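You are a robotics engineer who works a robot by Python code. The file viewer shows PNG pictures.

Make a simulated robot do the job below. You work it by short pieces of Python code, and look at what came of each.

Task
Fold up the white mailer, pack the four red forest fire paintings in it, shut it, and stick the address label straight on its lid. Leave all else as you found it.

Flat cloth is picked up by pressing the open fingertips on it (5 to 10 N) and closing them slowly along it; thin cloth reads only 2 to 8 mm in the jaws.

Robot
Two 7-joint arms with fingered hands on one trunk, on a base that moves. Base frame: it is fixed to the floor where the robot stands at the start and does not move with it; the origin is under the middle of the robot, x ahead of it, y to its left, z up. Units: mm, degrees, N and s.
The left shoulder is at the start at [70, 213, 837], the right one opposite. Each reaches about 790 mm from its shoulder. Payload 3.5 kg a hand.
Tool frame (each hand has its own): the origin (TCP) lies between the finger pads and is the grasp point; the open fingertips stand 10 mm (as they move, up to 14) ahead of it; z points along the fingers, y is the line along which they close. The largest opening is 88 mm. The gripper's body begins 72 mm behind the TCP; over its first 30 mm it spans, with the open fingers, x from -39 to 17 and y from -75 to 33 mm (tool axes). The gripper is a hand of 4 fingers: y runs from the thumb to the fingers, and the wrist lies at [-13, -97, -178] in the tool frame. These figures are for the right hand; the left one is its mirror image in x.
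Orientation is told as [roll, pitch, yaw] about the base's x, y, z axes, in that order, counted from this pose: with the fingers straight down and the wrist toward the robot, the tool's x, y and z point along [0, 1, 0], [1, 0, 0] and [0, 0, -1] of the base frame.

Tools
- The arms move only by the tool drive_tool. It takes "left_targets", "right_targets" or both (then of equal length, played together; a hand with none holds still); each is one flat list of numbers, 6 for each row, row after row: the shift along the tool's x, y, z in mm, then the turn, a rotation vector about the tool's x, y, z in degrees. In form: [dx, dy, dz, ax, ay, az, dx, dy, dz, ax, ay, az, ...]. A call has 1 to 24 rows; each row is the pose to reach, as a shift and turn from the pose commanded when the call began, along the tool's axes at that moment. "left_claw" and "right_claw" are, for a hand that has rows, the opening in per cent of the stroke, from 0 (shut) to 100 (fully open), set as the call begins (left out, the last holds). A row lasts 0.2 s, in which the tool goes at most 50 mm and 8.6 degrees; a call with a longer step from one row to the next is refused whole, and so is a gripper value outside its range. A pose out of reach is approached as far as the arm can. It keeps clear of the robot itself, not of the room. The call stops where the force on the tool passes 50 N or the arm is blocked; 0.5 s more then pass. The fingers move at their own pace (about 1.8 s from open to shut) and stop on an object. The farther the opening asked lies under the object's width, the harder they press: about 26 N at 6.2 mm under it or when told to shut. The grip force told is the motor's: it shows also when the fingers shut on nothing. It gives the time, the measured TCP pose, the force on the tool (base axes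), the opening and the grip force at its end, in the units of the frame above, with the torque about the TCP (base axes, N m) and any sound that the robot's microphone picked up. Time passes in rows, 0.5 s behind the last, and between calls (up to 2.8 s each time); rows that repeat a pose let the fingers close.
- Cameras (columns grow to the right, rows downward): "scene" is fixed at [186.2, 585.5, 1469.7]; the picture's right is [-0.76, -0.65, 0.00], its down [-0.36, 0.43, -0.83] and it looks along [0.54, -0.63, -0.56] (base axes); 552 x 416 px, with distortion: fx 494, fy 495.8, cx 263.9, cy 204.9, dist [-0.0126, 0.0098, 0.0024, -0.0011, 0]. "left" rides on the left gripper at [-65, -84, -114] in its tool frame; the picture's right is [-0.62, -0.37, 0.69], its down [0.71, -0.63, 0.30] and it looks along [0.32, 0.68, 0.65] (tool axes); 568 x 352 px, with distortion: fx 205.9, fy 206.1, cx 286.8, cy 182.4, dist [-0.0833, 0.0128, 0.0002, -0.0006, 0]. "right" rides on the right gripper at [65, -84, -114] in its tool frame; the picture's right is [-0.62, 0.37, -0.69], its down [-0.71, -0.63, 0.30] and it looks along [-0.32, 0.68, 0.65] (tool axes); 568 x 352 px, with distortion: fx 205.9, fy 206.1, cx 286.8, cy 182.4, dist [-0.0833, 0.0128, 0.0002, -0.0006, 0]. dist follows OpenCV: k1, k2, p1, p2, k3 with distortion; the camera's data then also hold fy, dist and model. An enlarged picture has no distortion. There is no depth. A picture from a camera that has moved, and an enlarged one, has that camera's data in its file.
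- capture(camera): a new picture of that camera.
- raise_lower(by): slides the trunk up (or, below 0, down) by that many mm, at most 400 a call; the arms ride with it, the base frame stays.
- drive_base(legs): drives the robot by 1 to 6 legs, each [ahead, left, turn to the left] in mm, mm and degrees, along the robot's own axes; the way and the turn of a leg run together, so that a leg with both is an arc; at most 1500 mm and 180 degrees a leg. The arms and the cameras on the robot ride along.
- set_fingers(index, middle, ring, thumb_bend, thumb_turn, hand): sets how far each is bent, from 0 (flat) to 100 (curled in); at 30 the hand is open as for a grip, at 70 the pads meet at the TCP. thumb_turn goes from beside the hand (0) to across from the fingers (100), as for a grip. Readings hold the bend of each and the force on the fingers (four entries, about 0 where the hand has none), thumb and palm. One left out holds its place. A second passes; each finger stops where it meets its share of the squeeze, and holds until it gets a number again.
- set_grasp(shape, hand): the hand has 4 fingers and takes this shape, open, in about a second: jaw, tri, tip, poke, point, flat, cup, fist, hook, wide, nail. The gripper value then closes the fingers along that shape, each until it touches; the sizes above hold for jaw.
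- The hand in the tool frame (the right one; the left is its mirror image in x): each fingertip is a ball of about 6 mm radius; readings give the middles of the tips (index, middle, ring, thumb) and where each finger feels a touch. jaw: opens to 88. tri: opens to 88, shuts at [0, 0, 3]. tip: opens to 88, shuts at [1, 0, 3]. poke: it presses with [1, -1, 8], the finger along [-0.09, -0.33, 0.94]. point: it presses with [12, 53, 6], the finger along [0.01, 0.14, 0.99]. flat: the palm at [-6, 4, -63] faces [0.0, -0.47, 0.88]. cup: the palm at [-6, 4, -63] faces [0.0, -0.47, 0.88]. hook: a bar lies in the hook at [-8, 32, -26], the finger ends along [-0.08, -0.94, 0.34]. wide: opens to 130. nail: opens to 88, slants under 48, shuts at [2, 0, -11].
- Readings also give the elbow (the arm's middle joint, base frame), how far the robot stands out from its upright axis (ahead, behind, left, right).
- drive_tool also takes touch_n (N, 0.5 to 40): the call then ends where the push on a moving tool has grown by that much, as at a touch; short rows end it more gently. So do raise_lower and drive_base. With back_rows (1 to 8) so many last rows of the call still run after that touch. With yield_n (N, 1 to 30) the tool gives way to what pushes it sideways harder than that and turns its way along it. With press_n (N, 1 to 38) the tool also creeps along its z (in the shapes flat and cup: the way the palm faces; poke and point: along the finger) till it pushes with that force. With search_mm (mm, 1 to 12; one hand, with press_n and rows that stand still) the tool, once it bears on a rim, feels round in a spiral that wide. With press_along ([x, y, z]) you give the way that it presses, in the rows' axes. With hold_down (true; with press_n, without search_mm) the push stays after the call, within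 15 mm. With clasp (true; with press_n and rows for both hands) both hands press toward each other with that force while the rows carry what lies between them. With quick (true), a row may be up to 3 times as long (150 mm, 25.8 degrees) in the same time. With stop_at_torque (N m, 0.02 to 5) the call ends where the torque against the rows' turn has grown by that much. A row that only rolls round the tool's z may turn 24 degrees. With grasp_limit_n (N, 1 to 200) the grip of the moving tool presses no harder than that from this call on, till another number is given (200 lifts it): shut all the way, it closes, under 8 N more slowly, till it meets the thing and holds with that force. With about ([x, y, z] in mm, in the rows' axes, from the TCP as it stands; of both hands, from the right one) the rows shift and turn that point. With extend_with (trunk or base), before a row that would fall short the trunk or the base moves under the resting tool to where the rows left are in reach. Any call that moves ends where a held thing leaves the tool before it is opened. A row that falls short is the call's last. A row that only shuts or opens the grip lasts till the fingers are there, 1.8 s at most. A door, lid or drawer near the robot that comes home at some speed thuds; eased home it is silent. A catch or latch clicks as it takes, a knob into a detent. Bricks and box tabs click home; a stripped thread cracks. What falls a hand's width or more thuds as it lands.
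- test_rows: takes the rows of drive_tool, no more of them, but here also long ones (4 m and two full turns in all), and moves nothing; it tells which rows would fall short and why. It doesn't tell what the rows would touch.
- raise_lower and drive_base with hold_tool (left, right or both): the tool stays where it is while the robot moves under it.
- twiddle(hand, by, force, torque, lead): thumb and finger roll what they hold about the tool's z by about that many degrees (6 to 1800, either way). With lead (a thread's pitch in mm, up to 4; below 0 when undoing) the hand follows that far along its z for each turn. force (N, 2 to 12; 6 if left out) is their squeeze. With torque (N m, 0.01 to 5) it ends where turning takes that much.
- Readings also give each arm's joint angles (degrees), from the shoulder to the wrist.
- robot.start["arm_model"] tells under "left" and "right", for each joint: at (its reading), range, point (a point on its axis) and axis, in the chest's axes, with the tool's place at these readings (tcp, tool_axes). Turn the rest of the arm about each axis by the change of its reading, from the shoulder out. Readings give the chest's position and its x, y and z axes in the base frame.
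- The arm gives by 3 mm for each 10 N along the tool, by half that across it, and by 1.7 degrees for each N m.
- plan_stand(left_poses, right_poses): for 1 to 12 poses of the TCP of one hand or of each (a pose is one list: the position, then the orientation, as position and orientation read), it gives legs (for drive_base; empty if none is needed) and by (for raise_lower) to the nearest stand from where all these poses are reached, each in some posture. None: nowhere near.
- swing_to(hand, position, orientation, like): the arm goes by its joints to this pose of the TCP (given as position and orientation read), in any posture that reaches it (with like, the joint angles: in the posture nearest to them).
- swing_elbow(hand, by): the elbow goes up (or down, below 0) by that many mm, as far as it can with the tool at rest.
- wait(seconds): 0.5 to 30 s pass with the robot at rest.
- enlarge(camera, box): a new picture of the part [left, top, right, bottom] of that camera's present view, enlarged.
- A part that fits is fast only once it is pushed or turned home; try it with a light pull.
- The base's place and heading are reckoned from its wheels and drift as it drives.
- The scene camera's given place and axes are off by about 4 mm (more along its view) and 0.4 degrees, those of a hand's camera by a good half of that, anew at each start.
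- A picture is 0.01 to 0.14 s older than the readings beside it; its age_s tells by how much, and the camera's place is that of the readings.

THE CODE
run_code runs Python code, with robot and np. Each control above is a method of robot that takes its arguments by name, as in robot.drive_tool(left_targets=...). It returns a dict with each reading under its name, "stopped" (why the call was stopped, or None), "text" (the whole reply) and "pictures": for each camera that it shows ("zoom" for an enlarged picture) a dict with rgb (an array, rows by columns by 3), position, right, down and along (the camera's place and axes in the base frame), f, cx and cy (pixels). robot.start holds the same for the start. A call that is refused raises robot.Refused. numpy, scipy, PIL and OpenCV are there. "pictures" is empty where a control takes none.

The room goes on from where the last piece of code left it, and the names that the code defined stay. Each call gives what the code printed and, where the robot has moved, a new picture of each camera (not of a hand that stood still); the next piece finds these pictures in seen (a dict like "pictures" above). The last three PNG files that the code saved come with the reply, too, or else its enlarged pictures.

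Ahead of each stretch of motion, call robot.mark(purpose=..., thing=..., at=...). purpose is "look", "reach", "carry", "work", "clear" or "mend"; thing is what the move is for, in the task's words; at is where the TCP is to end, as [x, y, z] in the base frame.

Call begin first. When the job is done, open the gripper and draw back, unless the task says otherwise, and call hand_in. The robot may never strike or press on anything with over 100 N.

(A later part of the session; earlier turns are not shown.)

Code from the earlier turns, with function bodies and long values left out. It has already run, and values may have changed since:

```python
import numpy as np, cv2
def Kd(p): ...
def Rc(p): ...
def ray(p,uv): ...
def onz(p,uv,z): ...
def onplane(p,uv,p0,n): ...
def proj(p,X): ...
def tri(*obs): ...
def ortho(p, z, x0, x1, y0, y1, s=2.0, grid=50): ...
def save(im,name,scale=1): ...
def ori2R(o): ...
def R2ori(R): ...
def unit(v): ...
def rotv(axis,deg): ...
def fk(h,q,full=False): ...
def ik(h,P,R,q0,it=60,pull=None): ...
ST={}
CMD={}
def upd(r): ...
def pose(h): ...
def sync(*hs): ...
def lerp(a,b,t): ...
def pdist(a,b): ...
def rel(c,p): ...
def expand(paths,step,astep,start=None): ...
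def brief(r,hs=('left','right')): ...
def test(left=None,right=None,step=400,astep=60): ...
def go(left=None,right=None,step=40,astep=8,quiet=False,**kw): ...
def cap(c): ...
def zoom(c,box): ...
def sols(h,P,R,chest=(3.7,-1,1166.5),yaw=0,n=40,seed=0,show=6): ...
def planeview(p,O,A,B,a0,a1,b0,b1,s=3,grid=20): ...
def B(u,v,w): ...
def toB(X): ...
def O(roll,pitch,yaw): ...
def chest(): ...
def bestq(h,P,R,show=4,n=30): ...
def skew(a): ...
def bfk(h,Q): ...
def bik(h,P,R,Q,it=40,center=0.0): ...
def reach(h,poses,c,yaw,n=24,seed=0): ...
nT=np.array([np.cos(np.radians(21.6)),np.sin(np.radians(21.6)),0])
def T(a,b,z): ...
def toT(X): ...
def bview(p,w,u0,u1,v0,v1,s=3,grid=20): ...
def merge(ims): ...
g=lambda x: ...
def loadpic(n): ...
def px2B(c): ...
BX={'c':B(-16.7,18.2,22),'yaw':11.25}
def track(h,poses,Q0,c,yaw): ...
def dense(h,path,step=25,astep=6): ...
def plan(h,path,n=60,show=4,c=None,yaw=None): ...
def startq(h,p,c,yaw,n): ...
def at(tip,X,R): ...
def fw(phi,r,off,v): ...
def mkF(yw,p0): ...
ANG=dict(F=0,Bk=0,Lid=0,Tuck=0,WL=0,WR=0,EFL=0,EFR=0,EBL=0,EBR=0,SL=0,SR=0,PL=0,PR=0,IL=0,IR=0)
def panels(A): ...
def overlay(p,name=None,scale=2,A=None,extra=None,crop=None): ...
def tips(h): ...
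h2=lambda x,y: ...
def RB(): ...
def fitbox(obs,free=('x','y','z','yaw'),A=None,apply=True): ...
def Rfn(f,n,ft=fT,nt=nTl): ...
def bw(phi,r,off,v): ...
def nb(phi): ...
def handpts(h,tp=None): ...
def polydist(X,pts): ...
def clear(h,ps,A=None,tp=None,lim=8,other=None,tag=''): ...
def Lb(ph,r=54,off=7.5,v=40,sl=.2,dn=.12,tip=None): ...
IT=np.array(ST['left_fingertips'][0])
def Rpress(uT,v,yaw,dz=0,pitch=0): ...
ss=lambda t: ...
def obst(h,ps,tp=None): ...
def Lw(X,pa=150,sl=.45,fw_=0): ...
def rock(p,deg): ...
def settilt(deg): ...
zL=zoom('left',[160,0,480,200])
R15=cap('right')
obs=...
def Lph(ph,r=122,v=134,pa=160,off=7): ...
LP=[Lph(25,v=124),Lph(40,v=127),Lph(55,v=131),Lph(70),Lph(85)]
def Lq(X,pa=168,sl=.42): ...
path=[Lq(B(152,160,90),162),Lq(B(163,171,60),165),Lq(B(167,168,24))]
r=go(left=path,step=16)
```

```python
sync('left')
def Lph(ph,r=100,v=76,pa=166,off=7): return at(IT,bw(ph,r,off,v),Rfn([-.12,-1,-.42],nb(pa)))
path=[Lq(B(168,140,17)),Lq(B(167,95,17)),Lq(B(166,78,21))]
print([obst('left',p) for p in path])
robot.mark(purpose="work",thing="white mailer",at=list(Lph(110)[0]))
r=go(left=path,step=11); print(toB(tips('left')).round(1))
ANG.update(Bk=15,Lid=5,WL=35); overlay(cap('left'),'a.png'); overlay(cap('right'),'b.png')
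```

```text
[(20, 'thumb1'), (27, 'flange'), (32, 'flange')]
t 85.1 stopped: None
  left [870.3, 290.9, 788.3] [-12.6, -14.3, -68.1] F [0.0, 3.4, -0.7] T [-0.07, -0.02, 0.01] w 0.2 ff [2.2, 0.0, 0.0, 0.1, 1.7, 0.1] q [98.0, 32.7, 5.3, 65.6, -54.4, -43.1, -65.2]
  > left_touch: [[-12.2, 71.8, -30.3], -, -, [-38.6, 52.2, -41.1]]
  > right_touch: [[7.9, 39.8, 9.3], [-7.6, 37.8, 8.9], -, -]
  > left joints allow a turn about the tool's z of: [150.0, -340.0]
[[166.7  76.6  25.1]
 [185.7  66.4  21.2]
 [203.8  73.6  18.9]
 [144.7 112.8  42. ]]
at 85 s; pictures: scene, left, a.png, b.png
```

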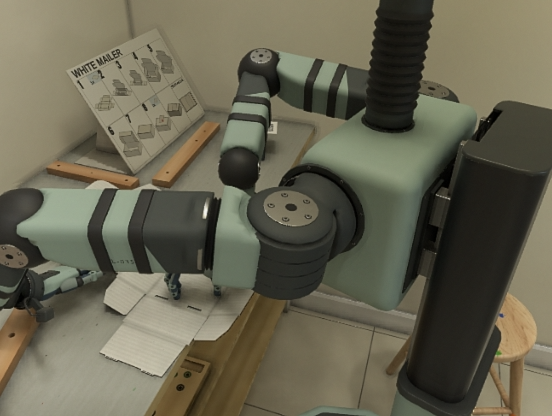

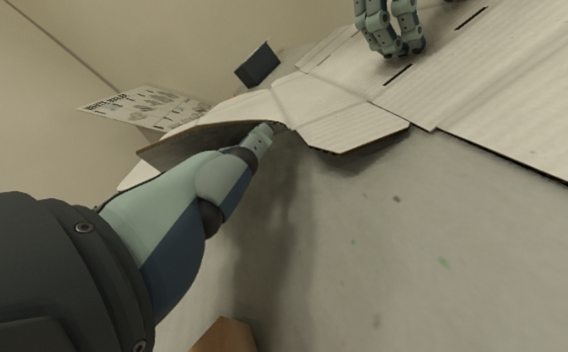

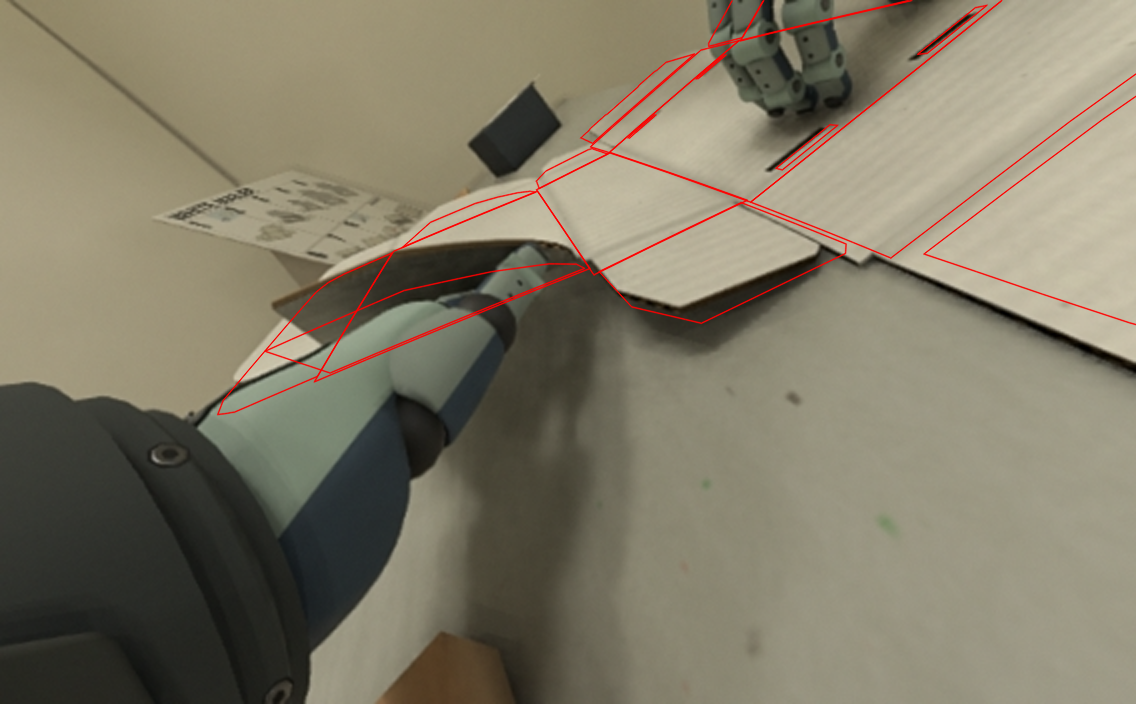

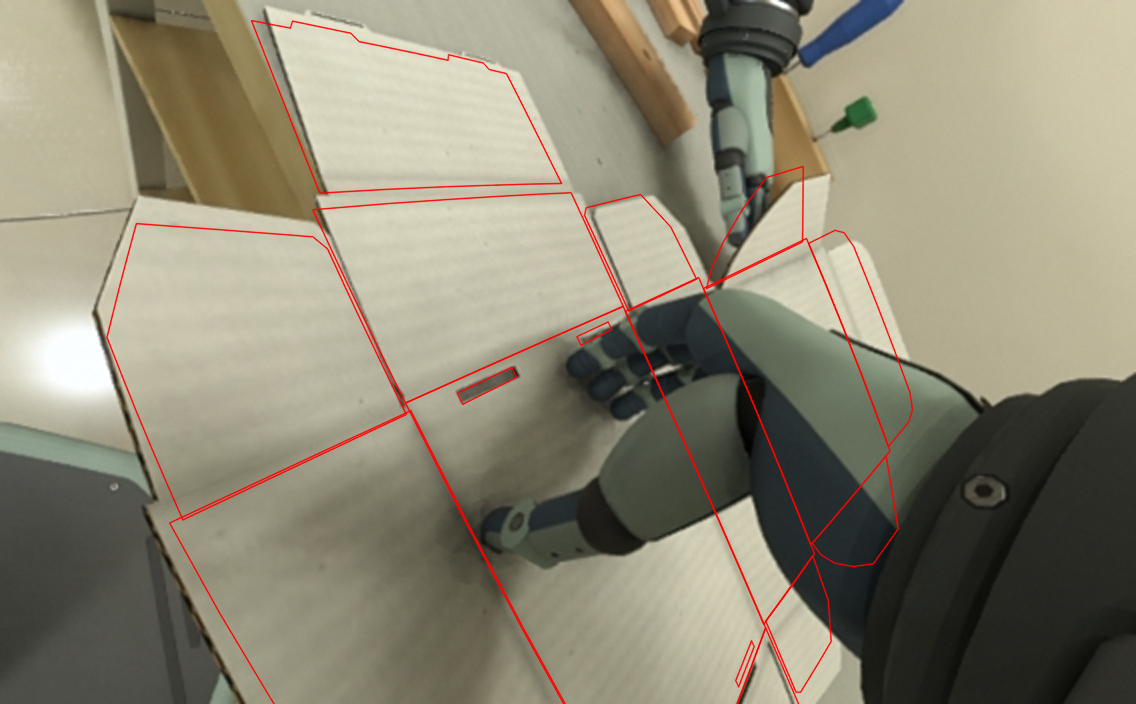

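```python
BX['yaw']=18.6
def Lph(ph,r=100,v=80,pa=162,off=7): return at(IT,bw(ph,r,off,v),Rfn([-.15,-1,-.42],nb(pa)))
r=go(left=[Lph(30,pa=166),Lph(45),Lph(60),Lph(75),Lph(88)],step=14); print(toB(tips('left')).round(1)); brief(r,('right',))
ANG.update(Bk=80,Lid=10,WL=50); overlay(cap('left'),'a.png'); overlay(cap('right'),'b.png')
```

```text
off left 3.4 1.1
t 87.8 stopped: None
  left [785.8, 264.6, 865.0] [-18.1, -12.9, -66.9] F [2.5, 6.2, -9.3] T [0.1, -0.02, 0.34] w 80.7 ff [11.7, 0.0, 0.1, 0.0, 12.2, 0.1] q [123.5, 28.4, -13.7, 99.9, -53.8, -36.7, -70.7]
  > left_touch: [[-6.7, 78.8, -26.5], -, -, [-45.4, 48.6, -37.8]]
  > right_touch: [-, [-9.2, 35.2, 9.3], -, -]
  > left joints allow a turn about the tool's z of: [110.0, -310.0]
[[ 88.   77.8 104.6]
 [ 99.4  70.2  94.6]
 [117.2  77.6  90.7]
 [ 56.9 117.1 119.3]]
t 87.8 stopped: None
  right [713.6, 152.6, 817.6] [-0.3, 2.9, 40.7] F [2.1, -4.9, 21.5] T [0.31, -0.69, -0.18] w 61.4 ff [0.0, 21.9, 0.0, 0.0, 0.0, 0.1] q [99.1, -8.3, 70.3, 116.6, 65.6, 35.3, -3.8]
  > left_touch: [[-6.7, 78.8, -26.5], -, -, [-45.4, 48.6, -37.8]]
  > right_touch: [-, [-9.2, 35.2, 9.3], -, -]
  > left joints allow a turn about the tool's z of: [110.0, -310.0]
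at 88 s; pictures: scene, left, a.png, b.png
```

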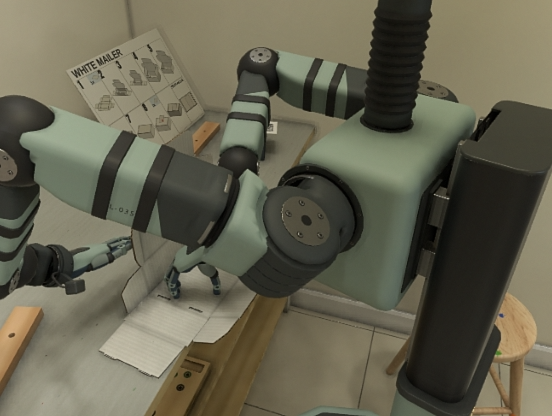

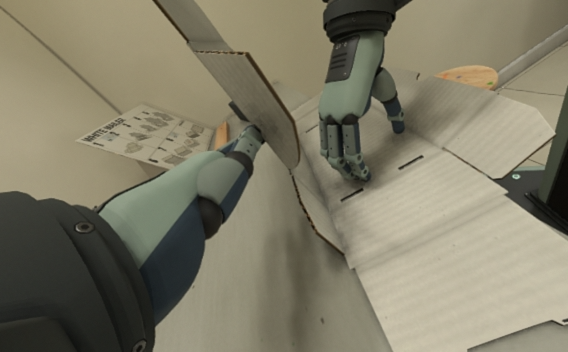

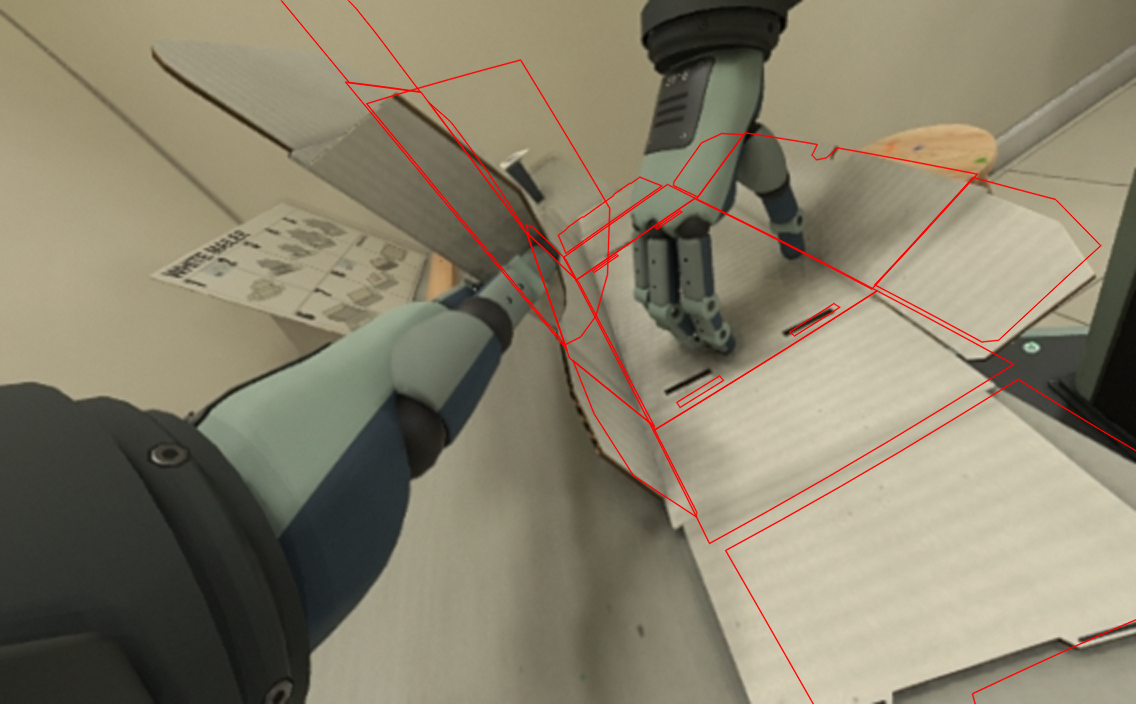

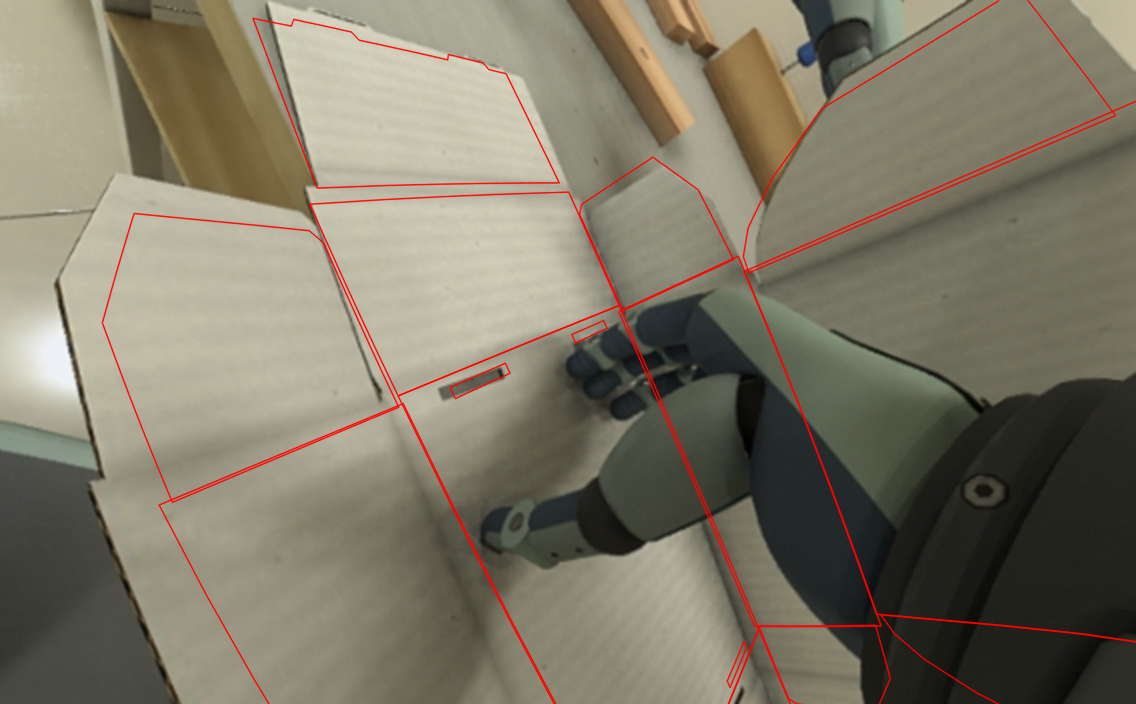

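```python
P16=seen; R16=cap('right')
zL=zoom('left',[180,60,360,200]); zS=zoom('scene',[70,200,200,320]); zR=zoom('right',[350,0,500,150])
print(ST['left_fingertips'],ST['left_bend'])
```

```text
[[-4.1, 82.7, -24.5], [9.7, 88.7, -16.8], [27.9, 82.0, -20.1], [-38.0, 45.4, -38.3]] [0.0, 0.0, 0.0, 32.0, 0.0]
at 89 s; pictures: 155_zoom.png, 156_zoom.png, 157_zoom.png
```

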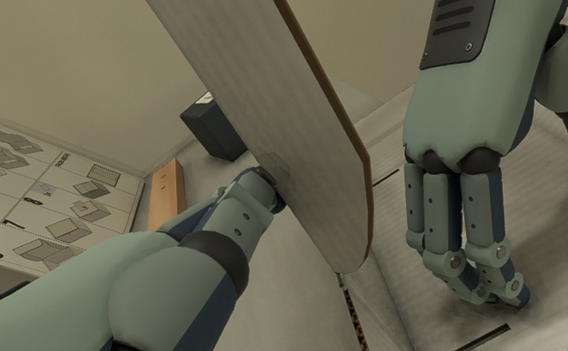

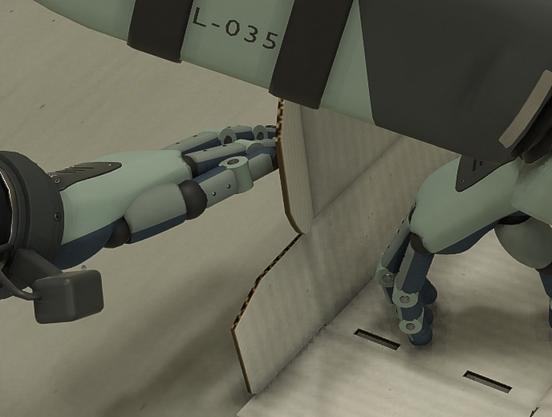

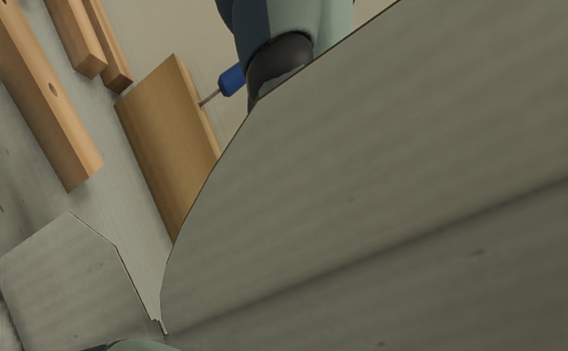

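```python
L16=P16['left']
obs=[(L16,'floor',(35,101),h2(688,382)),(L16,'floor',(-35,101),h2(809,321)),(L16,'SL',(67.5,176.3),h2(675,527)),(L16,'Lid',(265,96.8,-2.7),h2(291,153)),(L16,'WL',(238,156,-1.3),h2(398,95)),(L16,'WL',(192,156,-1.3),h2(519,186)),(L16,'EBL',(118,166,-1.3),h2(598,453)),(L16,'EFL',(-118,166),h2(1093,273)),(L16,'F',(-135,10),h2(838,149)),
(R16,'floor',(-35,101),h2(475,383)),(R16,'floor',(35,-101),h2(742,700)),(R16,'IL',(-60.5,249),h2(270,3)),(R16,'EFL',(-118,166),h2(116,174)),(zR,'WL',(192,156),(255,103)),(zR,'EBL',(118,166),(70,211)),(zR,'EBL',(131,141),(116,245)),(zR,'Lid',(135.5,96.8),(167,333)),
(zS,'floor',[(21.5,101),(48.5,101)],(378,340)),(zS,'floor',[(-21.5,101),(-48.5,101)],(488,382))][:-2]
cur=dict(BX); d=fitbox(obs,('x','y','z','yaw','pitch','Bk','Lid','WL','F','EBL','SL'))
Pn=panels(ANG)
for nm,X in zip(['index','middle','ring','thumb'],toB(tips('left'))):
    for k in('Lid','WL'): Rm,t=Pn['_'+k]; print(nm,k,((X-t)@Rm).round(1),end='  ')
    print()
overlay(L16,'a.png',extra=tips('left')); overlay(zL,'b.png',extra=tips('left'))
```

```text
{'x': 753.0, 'y': 89.8, 'z': 806.5, 'yaw': 15.3, 'pitch': -3.3, 'Bk': 92.6, 'Lid': -25.8, 'WL': 35.0, 'F': 32.8, 'EBL': -11.5, 'SL': 3.6} res [ 6.1  4.6  6.4  5.2  3.4 11.   7.2  3.9  2.7  4.   3.5  2.5  5.5 15.6
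  6.9  3.7  0.9]
index Lid [174.7  85.9 -21. ]  index WL [174.7  76.4 -11.9]  
middle Lid [169.3  79.  -35.4]  middle WL [169.3  62.4 -19.8]  
ring Lid [171.5  87.4 -53.1]  ring WL [171.5  59.2 -39. ]  
thumb Lid [177.2 123.4  15.4]  thumb WL [177.2 127.9  -3.7]
at 89 s; pictures: a.png, b.png
```

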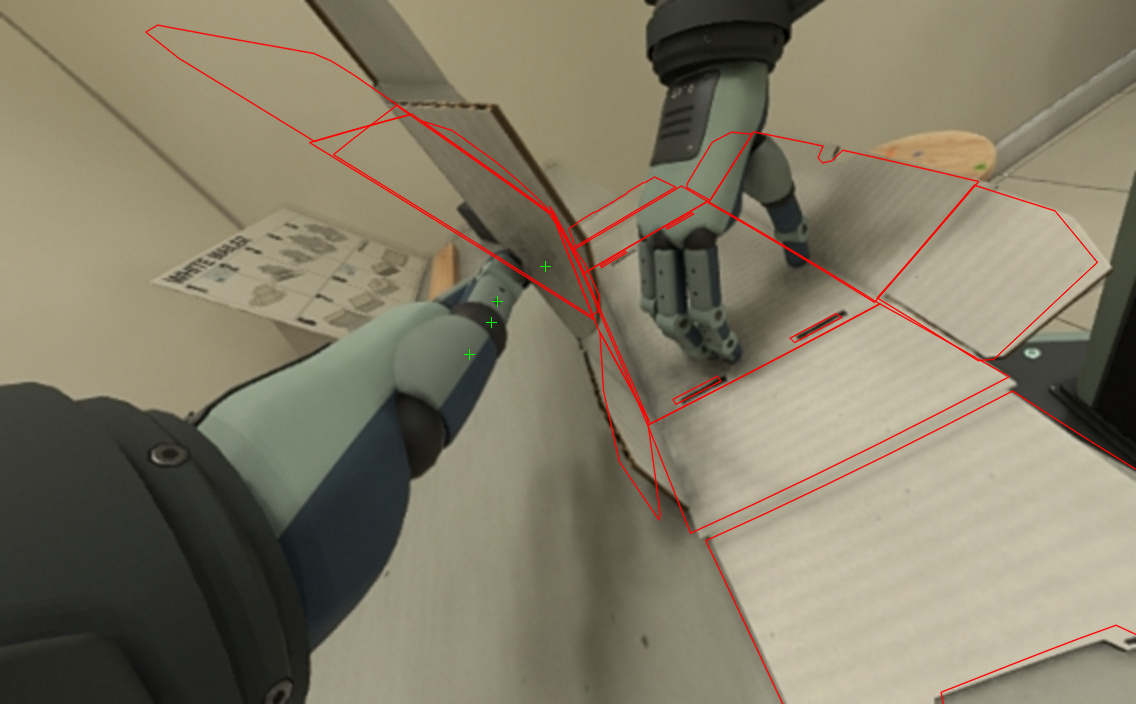

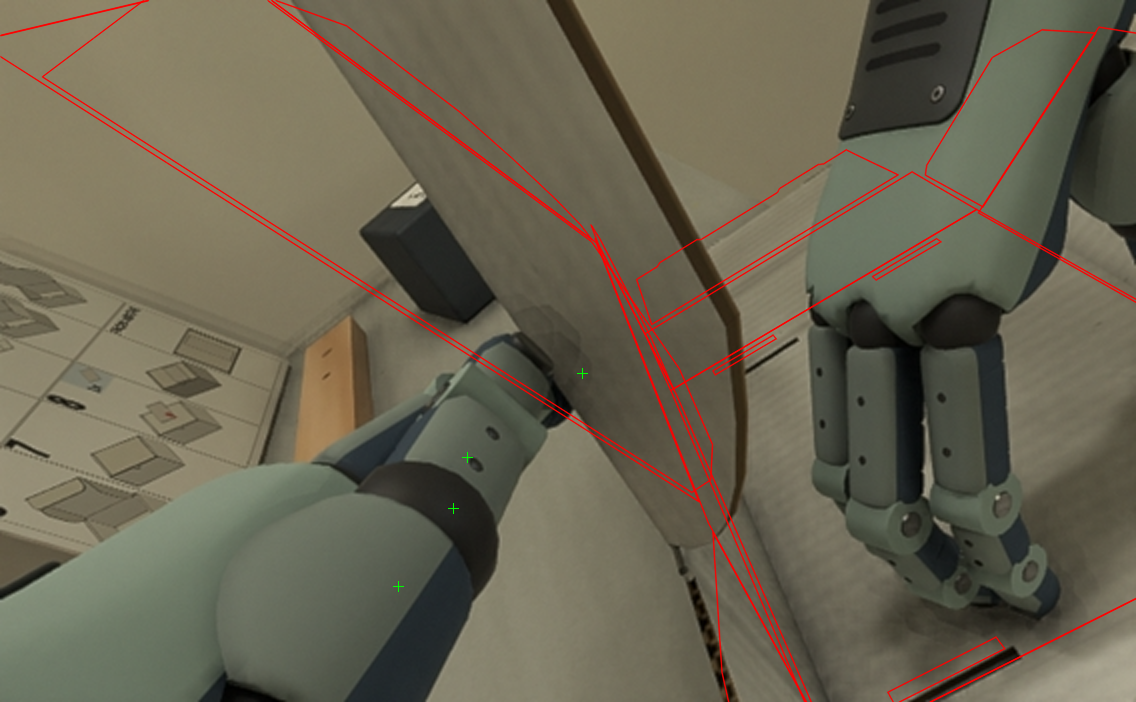

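```python
BX.update(cur); ANG.update(Bk=85,Lid=5,WL=70,F=25,EBL=0,SL=0)
r=upd(robot.wait(seconds=0.5)); brief(r); print(ST['left_fingertips'],ST['left_bend'])
L16=cap('left'); R16=cap('right'); overlay(L16,'a.png',extra=tips('left')); overlay(R16,'b.png')
```

```text
t 89.3 stopped: None
  left [784.0, 264.1, 868.2] [-18.8, -13.0, -67.4] F [2.0, -0.7, 0.2] T [-0.06, 0.08, 0.08] w 0.0 ff [0.6, 0.0, 0.1, 0.0, 0.7, 0.1] q [123.6, 28.4, -13.5, 99.6, -54.0, -37.7, -70.1]
  right [711.5, 153.1, 814.7] [-0.2, 3.2, 41.2] F [0.5, -1.7, 17.6] T [0.37, -0.56, -0.09] w 62.4 ff [0.0, 18.2, 0.0, 0.0, 0.0, 0.1] q [98.6, -8.3, 70.0, 116.1, 64.6, 35.2, -4.8]
  > left_mean force: [1.55, -0.09, 0.08]
  > left_touch: [[-23.7, 78.4, -17.6], -, -, [-38.5, 48.8, -33.6]]
  > right_mean force: [-0.39, -2.5, 16.25]
  > right_touch: [-, [-8.0, 38.6, 9.8], -, -]
[[-18.8, 78.6, -19.1], [9.7, 88.7, -16.8], [27.9, 82.0, -20.1], [-33.3, 47.8, -38.1]] [0.0, 0.0, 0.0, 32.0, 0.0]
at 89 s; pictures: scene, a.png, b.png
```

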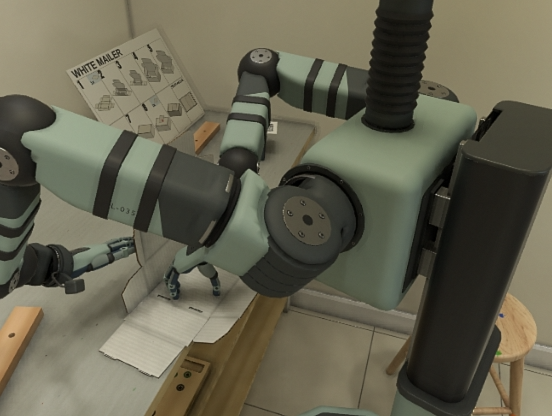

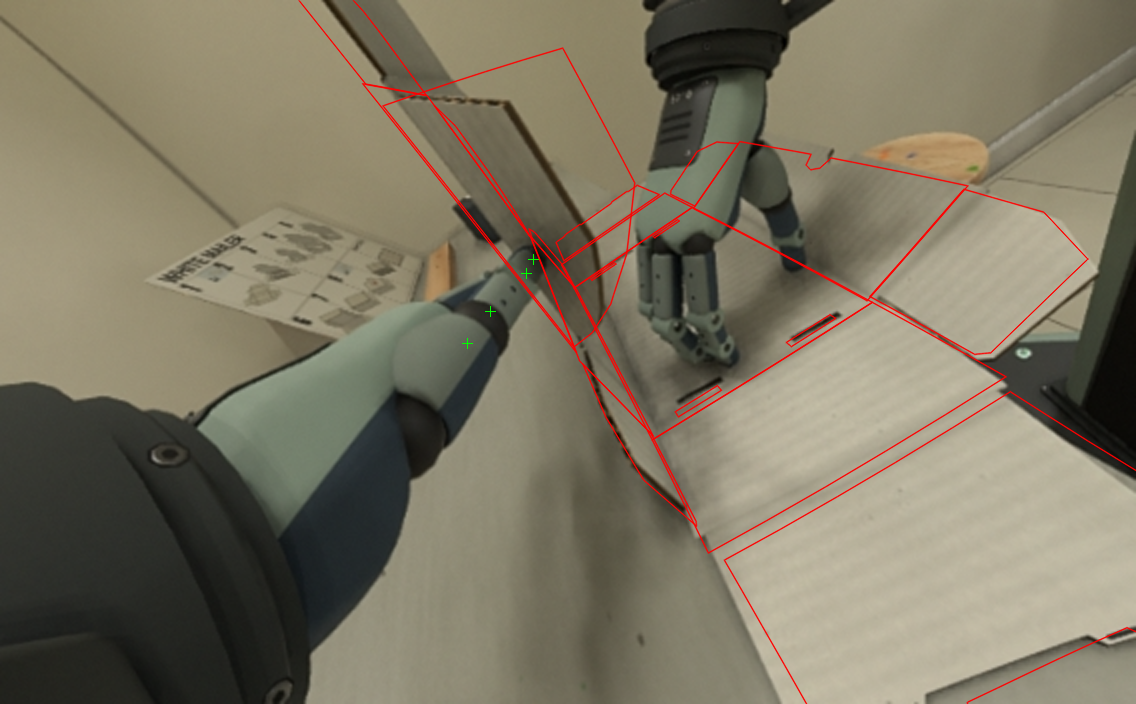

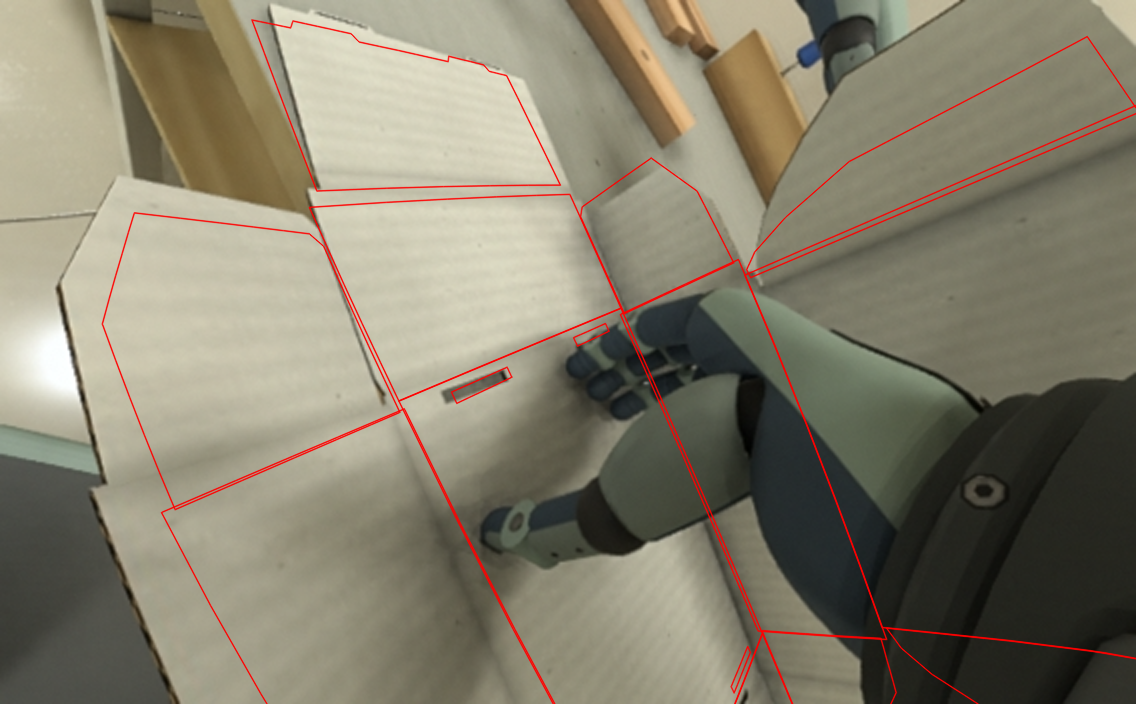

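```python
obs=[(L16,'floor',(35,101),h2(699,391)),(L16,'floor',(-35,101),h2(815,325)),(L16,'SL',(67.5,176.3),h2(699,544)),(L16,'Lid',(265,96.8,-2.7),h2(382,80)),(L16,'WL',(238,156,-1.3),h2(507,102)),(L16,'WL',(192,156,-1.3),h2(596,240)),(L16,'EBL',(118,166,-1.3),h2(637,472)),(L16,'EFL',(-118,166),h2(1097,268)),(L16,'F',(-135,10),h2(833,151)),
(R16,'floor',(-35,101),h2(477,385)),(R16,'IL',(-60.5,249),h2(272,5)),(R16,'IL',(60.5,249),h2(525,78)),(R16,'EFL',(-118,166),h2(119,178)),(R16,'WL',(192,156),h2(830,95)),(R16,'EBL',(118,166),h2(660,165)),(R16,'Lid',(135.5,96.8),h2(760,283))]
d=fitbox(obs,('x','y','z','yaw','pitch','Bk','Lid','WL','F'),apply=False); d=fitbox(obs,('x','y','yaw','Bk','Lid','WL','F'))
print(toT(BX['c']),toB(tips('left')).round(0),toB(tips('right')).round(0))
Pn=panels(ANG)
for nm,X in zip(['index','middle','ring','thumb'],toB(tips('left'))):
    for k in('Lid','WL'): Rm,t=Pn['_'+k]; print(nm,k,((X-t)@Rm).round(1),end='  ')
    print()
for ph in (105,110,115): clear('right',pose('right'),A={**ANG,'Bk':ph},lim=15,tag=ph)
overlay(L16,'a.png',extra=tips('left'))
```

```text
{'x': 753.8, 'y': 91.5, 'z': 804.7, 'yaw': 15.6, 'pitch': 0.0, 'Bk': 83.8, 'Lid': 8.6, 'WL': 33.4, 'F': 27.4} res [1.7 1.  1.  4.1 3.  1.  3.3 3.6 5.1 1.7 3.4 3.8 3.4 3.7 0.6 3.4]
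{'x': 753.3, 'y': 91.2, 'yaw': 15.4, 'Bk': 84.7, 'Lid': 6.6, 'WL': 33.8, 'F': 29.3} res [2.2 1.8 0.6 3.1 1.9 1.9 2.1 2.6 4.8 0.6 4.8 5.4 4.3 3.9 2.  5.4]
[ 733.94166748 -192.49563765  802.79999   ] [[ 73.  86. 107.]
 [100.  77.  98.]
 [118.  86.  94.]
 [ 61. 120. 122.]] [[  7.  90.   7.]
 [ 13.  79.   7.]
 [ 19.  66.   9.]
 [-58.  54.  10.]]
index Lid [175.2  86.5  -1.8]  index WL [175.2  87.7   3.3]  
middle Lid [165.7  77.5 -29.2]  middle WL [165.7  65.  -14.5]  
ring Lid [161.2  85.7 -46.5]  ring WL [161.2  62.2 -33.4]  
thumb Lid [190.6 120.4   9.8]  thumb WL [190.6 122.3  -5.9]  
105 {'floor:index2': 1, 'floor:middle2': 1, 'floor:ring2': 3, 'table:middle2': 3, 'floor:thumb2': 4, 'F:thumb2': 7, 'SL:index2': 12}
110 {'floor:index2': 1, 'floor:middle2': 1, 'floor:ring2': 3, 'table:middle2': 3, 'floor:thumb2': 4, 'F:thumb2': 7, 'Lid:palm': 7, 'Lid:ring1': 9, 'Lid:middle1': 11, 'SL:index2': 12, 'Bk:ring1': 13, 'Bk:ring2': 13, 'WL:palm': 13}
115 {'Lid:palm': -2, 'Lid:ring1': 0, 'Tuck:wrist': 0, 'floor:index2': 1, 'floor:middle2': 1, 'Lid:middle1': 2, 'floor:ring2': 3, 'table:middle2': 3, 'floor:thumb2': 4, 'F:thumb2': 7, 'Bk:ring1': 7, 'Lid:flange': 7, 'Tuck:flange': 7, 'WL:palm': 7, 'Bk:ring2': 8, 'WL:middle1': 9, 'Bk:middle1': 10, 'WL:index1': 11, 'Bk:middle2': 12, 'Lid:ring2': 12, 'SL:index2': 12, 'Lid:index1': 14, 'Lid:middle2': 15}
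at 89 s; pictures: a.png
```

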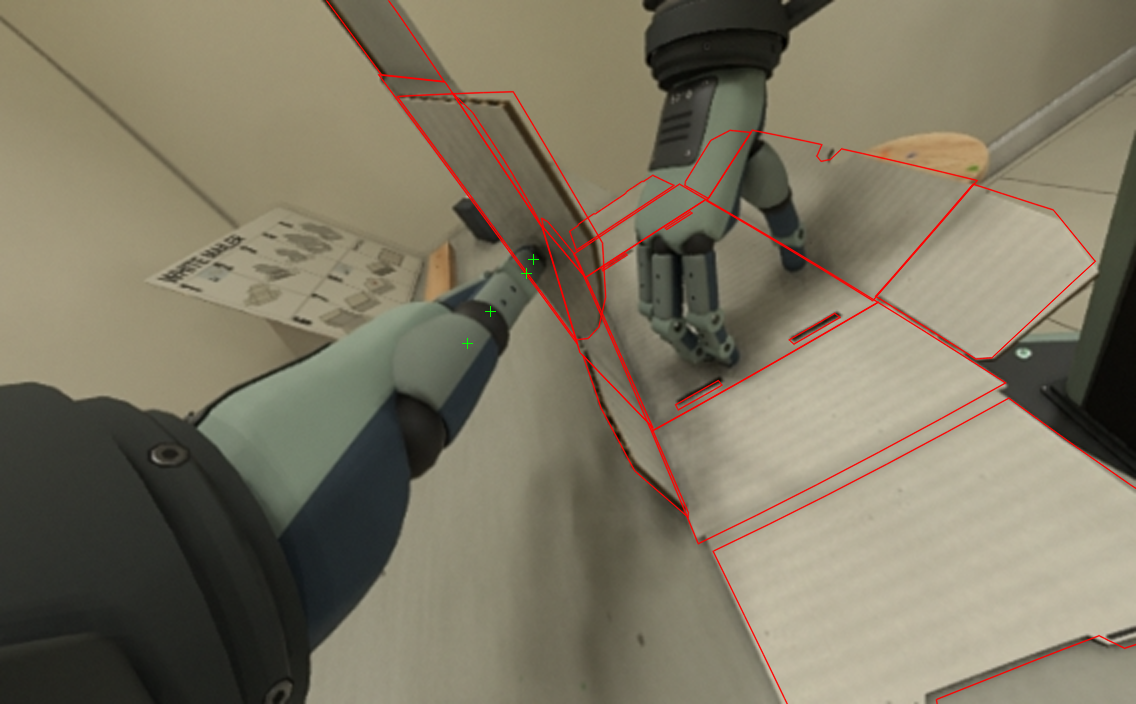

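```python
sync(); P,R=CMD['right']
r=go(right=[(P-R[:,1]*13*f,R) for f in (.45,.85,1,1)],press_n=12,hold_down=True,right_claw=100); print(toB(tips('right')).round(0))
for ph in (112,116,120): clear('right',pose('right'),A={**ANG,'Bk':ph},lim=6,tag=ph)
IT=np.array(ST['left_fingertips'][0]); L0=pose('left'); i0=toB(tips('left')[0]); print(i0)
a0=np.degrees(np.arctan2(i0[2]+1,i0[0]-67)); r0=np.hypot(i0[2]+1,i0[0]-67); print(a0,r0)
def Larc(a,r): return at(IT,B(67+r*np.cos(np.radians(a)),i0[1],-1+r*np.sin(np.radians(a))),L0[1])
r=go(left=[Larc(97,r0-.5),Larc(105,r0-1.5),Larc(113,r0-2.5)],step=10); print(toB(tips('left')).round(0)); brief(r,('right',))
ANG.update(Bk=111)
```

```text
t 91.0 stopped: None
  right [701.2, 144.0, 814.7] [0.0, 4.0, 41.3] F [-0.1, 0.9, 4.2] T [0.16, -0.21, 0.02] w 81.2 ff [0.6, 3.7, 0.0, 0.0, 0.1, 0.0] q [99.1, -8.2, 69.9, 119.2, 66.0, 35.4, -1.6]
  > left_touch: [-, -, -, [-40.8, 52.5, -39.9]]
  > right_touch: [[4.3, 50.0, 7.2], [-7.8, 66.7, 6.2], -, -]
  > right joints allow a turn about the tool's z of: [20.0, -140.0]
[[  5.  90.   8.]
 [ 24.  84.   6.]
 [ 20.  66.   9.]
 [-81.  43.  14.]]
112 {'F:thumb2': -1, 'floor:middle2': 0, 'floor:index2': 2, 'floor:ring2': 3, 'table:middle2': 3}
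116 {'F:thumb2': -1, 'floor:middle2': 0, 'floor:index2': 2, 'floor:ring2': 3, 'Tuck:wrist': 3, 'table:middle2': 3}
120 {'Tuck:wrist': -15, 'Tuck:flange': -3, 'F:thumb2': -1, 'Lid:flange': -1, 'Lid:palm': -1, 'floor:middle2': 0, 'Lid:ring1': 1, 'floor:index2': 2, 'Lid:middle1': 2, 'floor:ring2': 3, 'table:middle2': 3}
[ 84.31890925  83.4939305  105.29554441]
80.746019523253 107.69720228233162
  off left 3.1 0.2
t 93.0 stopped: None
  left [730.4, 245.0, 856.8] [-18.8, -13.2, -67.3] F [1.5, 0.6, 0.6] T [-0.11, 0.01, 0.13] w 0.0 ff [1.8, 0.0, 0.0, 0.0, 0.0, 0.1] q [126.3, 25.9, -19.8, 113.9, -53.5, -30.8, -80.9]
  > left_touch: [[-14.1, 80.8, -18.9], -, -, -]
  > right_touch: [-, [-8.7, 51.1, 8.3], -, -]
  > left joints allow a turn about the tool's z of: [130.0, -110.0]
[[ 26.  81.  96.]
 [ 44.  73.  87.]
 [ 61.  82.  82.]
 [  5. 117. 112.]]
t 93.0 stopped: None
  right [702.4, 145.2, 815.2] [0.0, 3.0, 41.2] F [1.8, 3.1, 14.6] T [0.43, -0.66, 0.11] w 80.4 ff [0.0, 14.4, 0.1, 0.1, 0.0, 0.0] q [99.1, -8.2, 69.7, 119.2, 65.9, 36.5, -1.5]
  > left_touch: [[-14.1, 80.8, -18.9], -, -, -]
  > right_touch: [-, [-8.7, 51.1, 8.3], -, -]
  > left joints allow a turn about the tool's z of: [130.0, -110.0]
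at 93 s; pictures: scene, right, left
```

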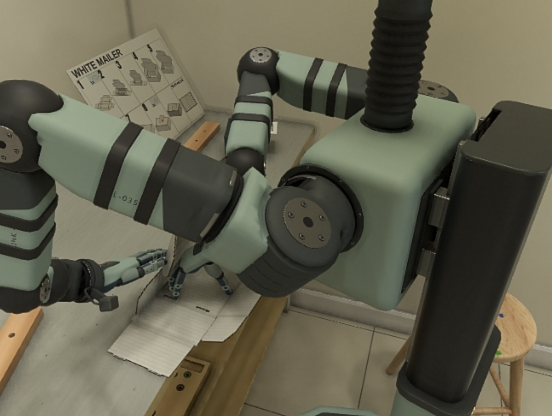

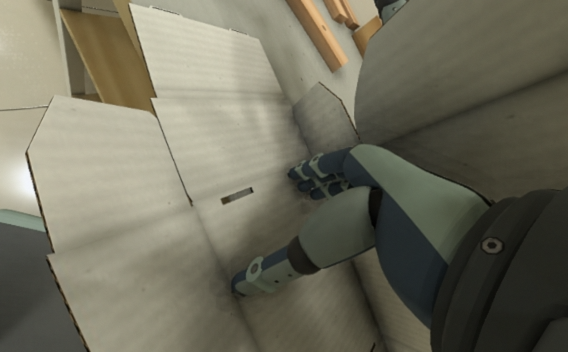

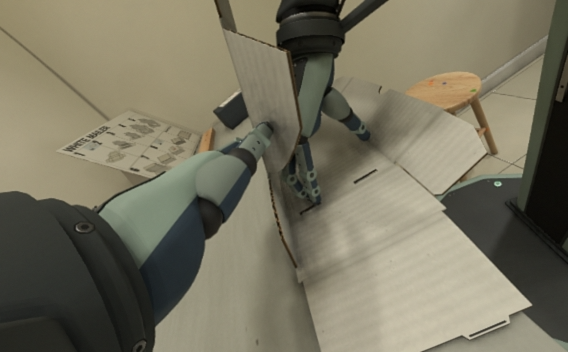

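```python
L17=cap('left'); R17=cap('right'); overlay(L17,'a.png',extra=tips('left')); overlay(R17,'b.png')
```

```text
at 95 s; pictures: a.png, b.png
```

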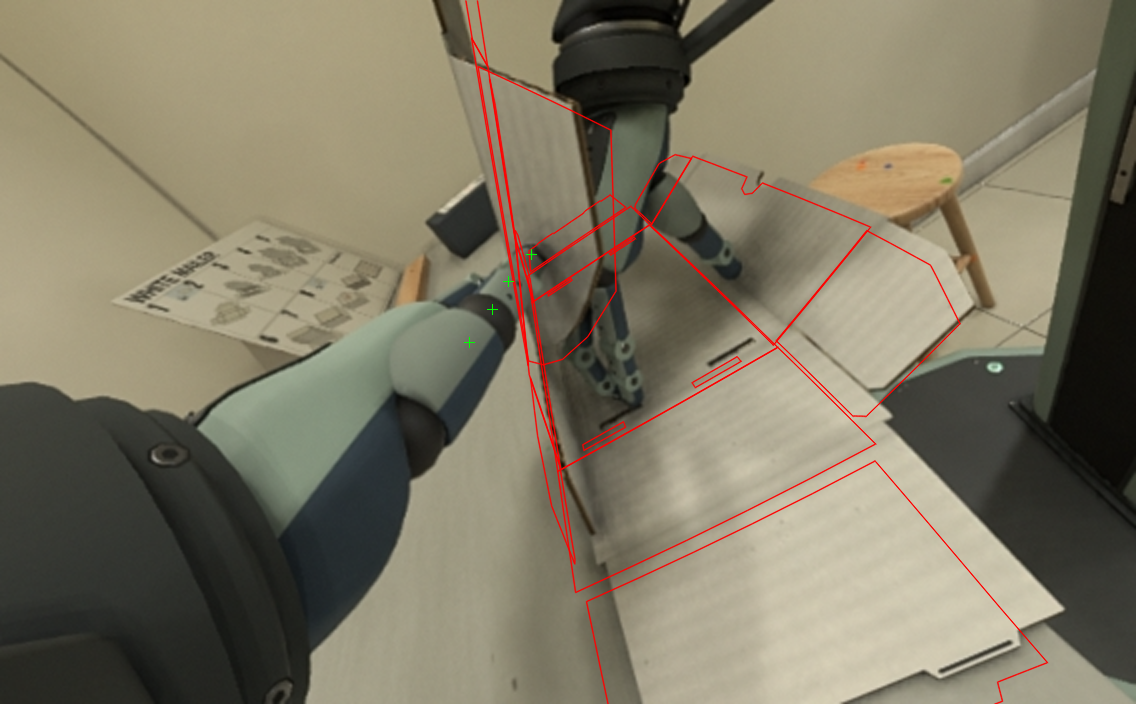

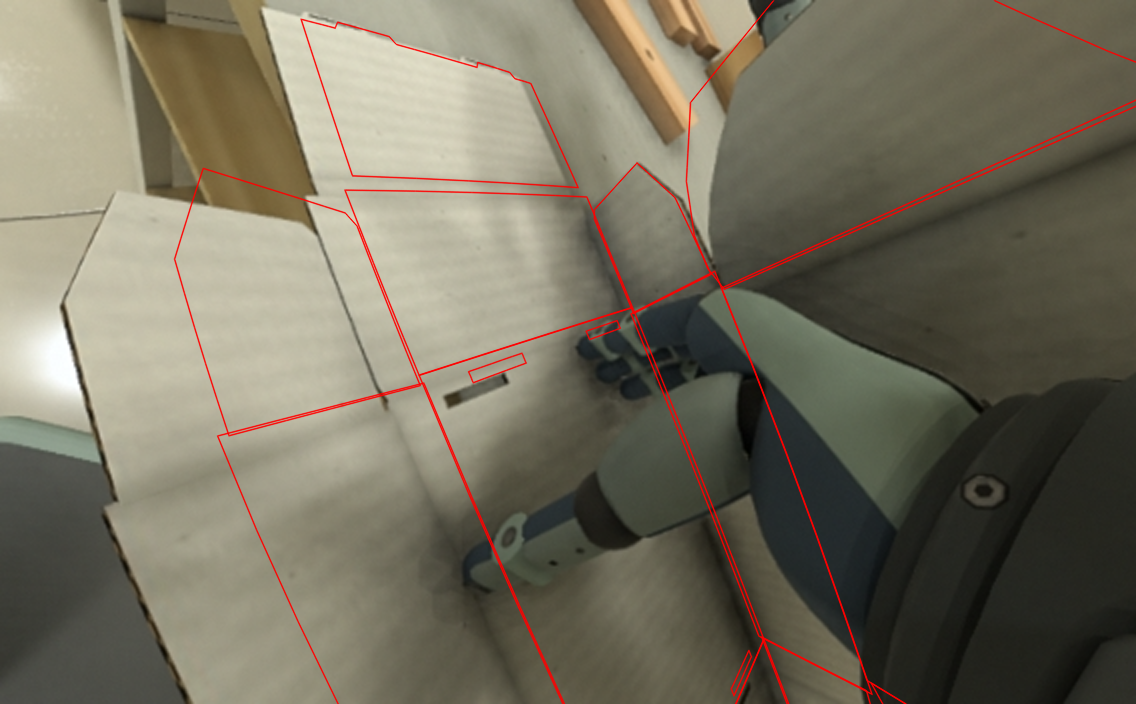

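```python
obs=[(L17,'floor',(48.5,101),h2(602,426)),(L17,'floor',(-35,101),h2(731,352)),(L17,'SL',(67.5,176.3),h2(601,565)),(L17,'SL',(-67.5,176.3),h2(892,413)),(L17,'IL',(-60.5,249),h2(1064,608)),(L17,'Lid',(265,96.8,-2.7),h2(443,36)),(L17,'WL',(238,156,-1.3),h2(576,102)),(L17,'WL',(192,156,-1.3),h2(600,262)),(L17,'EFL',(-118,166),h2(973,305)),(L17,'F',(-135,10),h2(778,179)),
(R17,'floor',(-35,101),h2(476,390)),(R17,'IL',(-60.5,249),h2(264,7)),(R17,'IL',(60.5,249),h2(524,78)),(R17,'EFL',(-118,166),h2(116,192)),(R17,'WL',(192,156),h2(741,68)),(R17,'EBL',(118,166),h2(640,165)),(R17,'Lid',(135.5,96.8),h2(723,283))]
d=fitbox(obs,('x','y','z','yaw','pitch','Bk','Lid','WL','F'),apply=False); d=fitbox(obs,('x','y','yaw','Bk','Lid','WL','F'))
print(toT(BX['c']),toB(tips('left')).round(0),toB(tips('right')).round(0))
clear('right',pose('right'),lim=25)
```

```text
{'x': 743.9, 'y': 83.9, 'z': 804.9, 'yaw': 15.9, 'pitch': -0.3, 'Bk': 105.7, 'Lid': 7.1, 'WL': 29.1, 'F': 22.6} res [3.3 0.4 3.2 1.4 3.  4.5 2.3 1.7 3.5 2.2 2.4 2.6 3.4 2.  4.4 1.4 5.4]
{'x': 743.3, 'y': 83.5, 'yaw': 15.8, 'Bk': 105.2, 'Lid': 7.2, 'WL': 29.5, 'F': 24.1} res [3.1 1.5 2.7 2.1 3.  2.4 1.6 2.7 3.1 2.1 1.  4.  5.5 2.2 6.2 2.8 5.9]
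[ 721.85834304 -195.9774534   802.79999   ] [[ 38.  85.  96.]
 [ 56.  78.  87.]
 [ 74.  86.  82.]
 [ 17. 121. 112.]] [[ 19.  96.   9.]
 [ 24.  83.   7.]
 [ 32.  71.  10.]
 [-67.  49.  14.]]
 {'floor:middle2': 1, 'floor:index2': 3, 'table:middle2': 3, 'floor:ring2': 4, 'F:thumb2': 6, 'floor:thumb2': 8, 'SL:index2': 8, 'Bk:ring1': 12, 'Bk:ring2': 12, 'Lid:ring1': 14, 'Lid:palm': 14, 'Bk:middle1': 15, 'Bk:middle2': 15, 'Lid:middle1': 17, 'Lid:ring2': 17, 'Lid:middle2': 19, 'WL:middle1': 19, 'SL:middle2': 19, 'WL:palm': 20, 'WL:middle2': 21, 'EBL:middle1': 21, 'EBL:middle2': 21}
at 95 s; pictures: none, as the robot has not moved
```

```python
MI=np.array([-9,50.3,3.6]); sync(); m0=pose('right')[0]+pose('right')[1]@np.array(ST['right_fingertips'][1]); print(toB(m0))
Rp=at(MI,B(24,80,6),O(0,-14,28)); sh=nT*60
t=test(right=[Rp,(Rp[0]+sh,Rp[1])],left=[None,(CMD['left'][0]+sh,CMD['left'][1])])
tpR=[[5.3,49.7,1.5],[-9,50.3,4],[-23.5,50.3,.2],[38,40,-35]]
for ph in (105,120,125,130): clear('right',Rp,A={**ANG,'Bk':ph},tp=tpR,lim=8,tag=ph)
```

```text
[24.40802522 82.9432125   6.8919955 ]
every row is in reach
left fingertips at the last pose, as now bent (base frame): [[811.0, 199.0, 896.0], [831.0, 196.0, 891.0], [846.0, 209.0, 886.0], [781.0, 228.0, 915.0]]
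right fingertips at the last pose, as now bent (base frame): [[787.0, 195.0, 801.0], [797.0, 186.0, 800.0], [806.0, 175.0, 803.0], [720.0, 124.0, 781.0]]
105 {'floor:middle2': 0, 'floor:index2': 2, 'table:middle2': 2, 'floor:ring2': 3}
120 {'floor:middle2': 0, 'floor:index2': 2, 'table:middle2': 2, 'floor:ring2': 3}
125 {'floor:middle2': 0, 'Lid:palm': 1, 'floor:index2': 2, 'table:middle2': 2, 'floor:ring2': 3, 'Lid:ring1': 3, 'Lid:middle1': 4, 'Bk:ring1': 5, 'Bk:ring2': 5, 'Lid:ring2': 6, 'Bk:middle1': 8, 'Bk:middle2': 8}
130 {'Lid:palm': -8, 'Lid:middle1': -6, 'Lid:ring1': -6, 'Tuck:wrist': -4, 'Bk:ring1': -1, 'Bk:ring2': -1, 'floor:middle2': 0, 'Lid:ring2': 0, 'floor:index2': 2, 'Bk:middle1': 2, 'Bk:middle2': 2, 'Lid:flange': 2, 'Lid:middle2': 2, 'Tuck:flange': 2, 'table:middle2': 2, 'floor:ring2': 3, 'Lid:index1': 6}
at 97 s; pictures: scene
```

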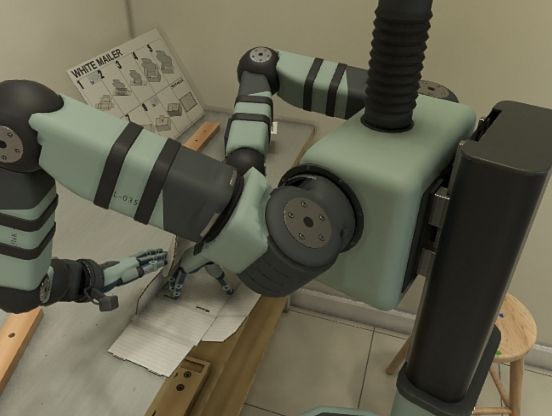

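```python
robot.mark(purpose="mend",thing="white mailer",at=list(Rp[0]+sh))
r=upd(robot.set_fingers(thumb_turn=30,thumb_bend=38,hand='right')); brief(r,('right',)); print(ST['right_fingertips'])
sync(); c0=CMD['right']; m0=c0[0]+c0[1]@MI; Rt=O(0,-14,28)
path=[at(MI,m0,lerp(c0,(c0[0],Rt),f)[1]) for f in (.2,.45,.7,.9,1,1,1)]
r=go(right=path,press_n=9); print(toB(tips('right')).round(0)); print(ST['right_fingertips'])
```

```text
t 98.4 stopped: None
  right [702.1, 144.8, 815.1] [0.0, 3.3, 41.2] F [0.9, 1.5, 12.0] T [0.3, -0.55, -0.01] w 81.1 ff [0.0, 11.9, 0.0, 0.0, 0.0, 0.0] q [99.2, -8.4, 69.8, 119.2, 66.1, 36.1, -1.2]
  > left_mean force: [0.47, 0.83, 0.6]
  > left_touch: [[-13.6, 80.5, -20.4], -, -, [-41.1, 48.0, -33.0]]
  > right_mean force: [1.0, 0.59, 11.77]
  > right_touch: [-, [-9.7, 52.5, 9.1], -, -]
[[5.1, 48.6, 0.9], [-9.7, 50.2, 2.7], [-23.3, 49.7, -0.4], [27.0, -44.0, -1.4]]
t 100.3 stopped: None
  right [701.8, 140.3, 807.5] [0.2, -12.5, 43.8] F [-0.4, -3.5, 8.9] T [0.05, 0.11, 0.01] w 83.6 ff [0.1, 3.9, 0.1, 0.1, 4.8, 0.0] q [95.9, -10.1, 61.1, 126.4, 66.2, 61.9, 5.7]
  > left_mean force: [1.11, 0.38, 0.79]
  > left_touch: [[-13.8, 80.3, -18.7], -, -, [-39.0, 49.0, -32.9]]
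  > right_mean force: [0.5, -2.46, 8.83]
  > right_touch: [-, [-13.0, 51.9, 9.4], -, [38.7, -47.8, 1.1]]
  > right joints allow a turn about the tool's z of: [0.0, 0.0]
[[ 15.  93.  14.]
 [ 22.  81.  12.]
 [ 29.  68.  16.]
 [-81.  81.   1.]]
[[5.1, 48.6, 0.9], [-8.0, 48.3, 3.3], [-23.3, 49.7, -0.4], [39.6, -42.4, -5.1]]
at 100 s; pictures: scene, right, left
```

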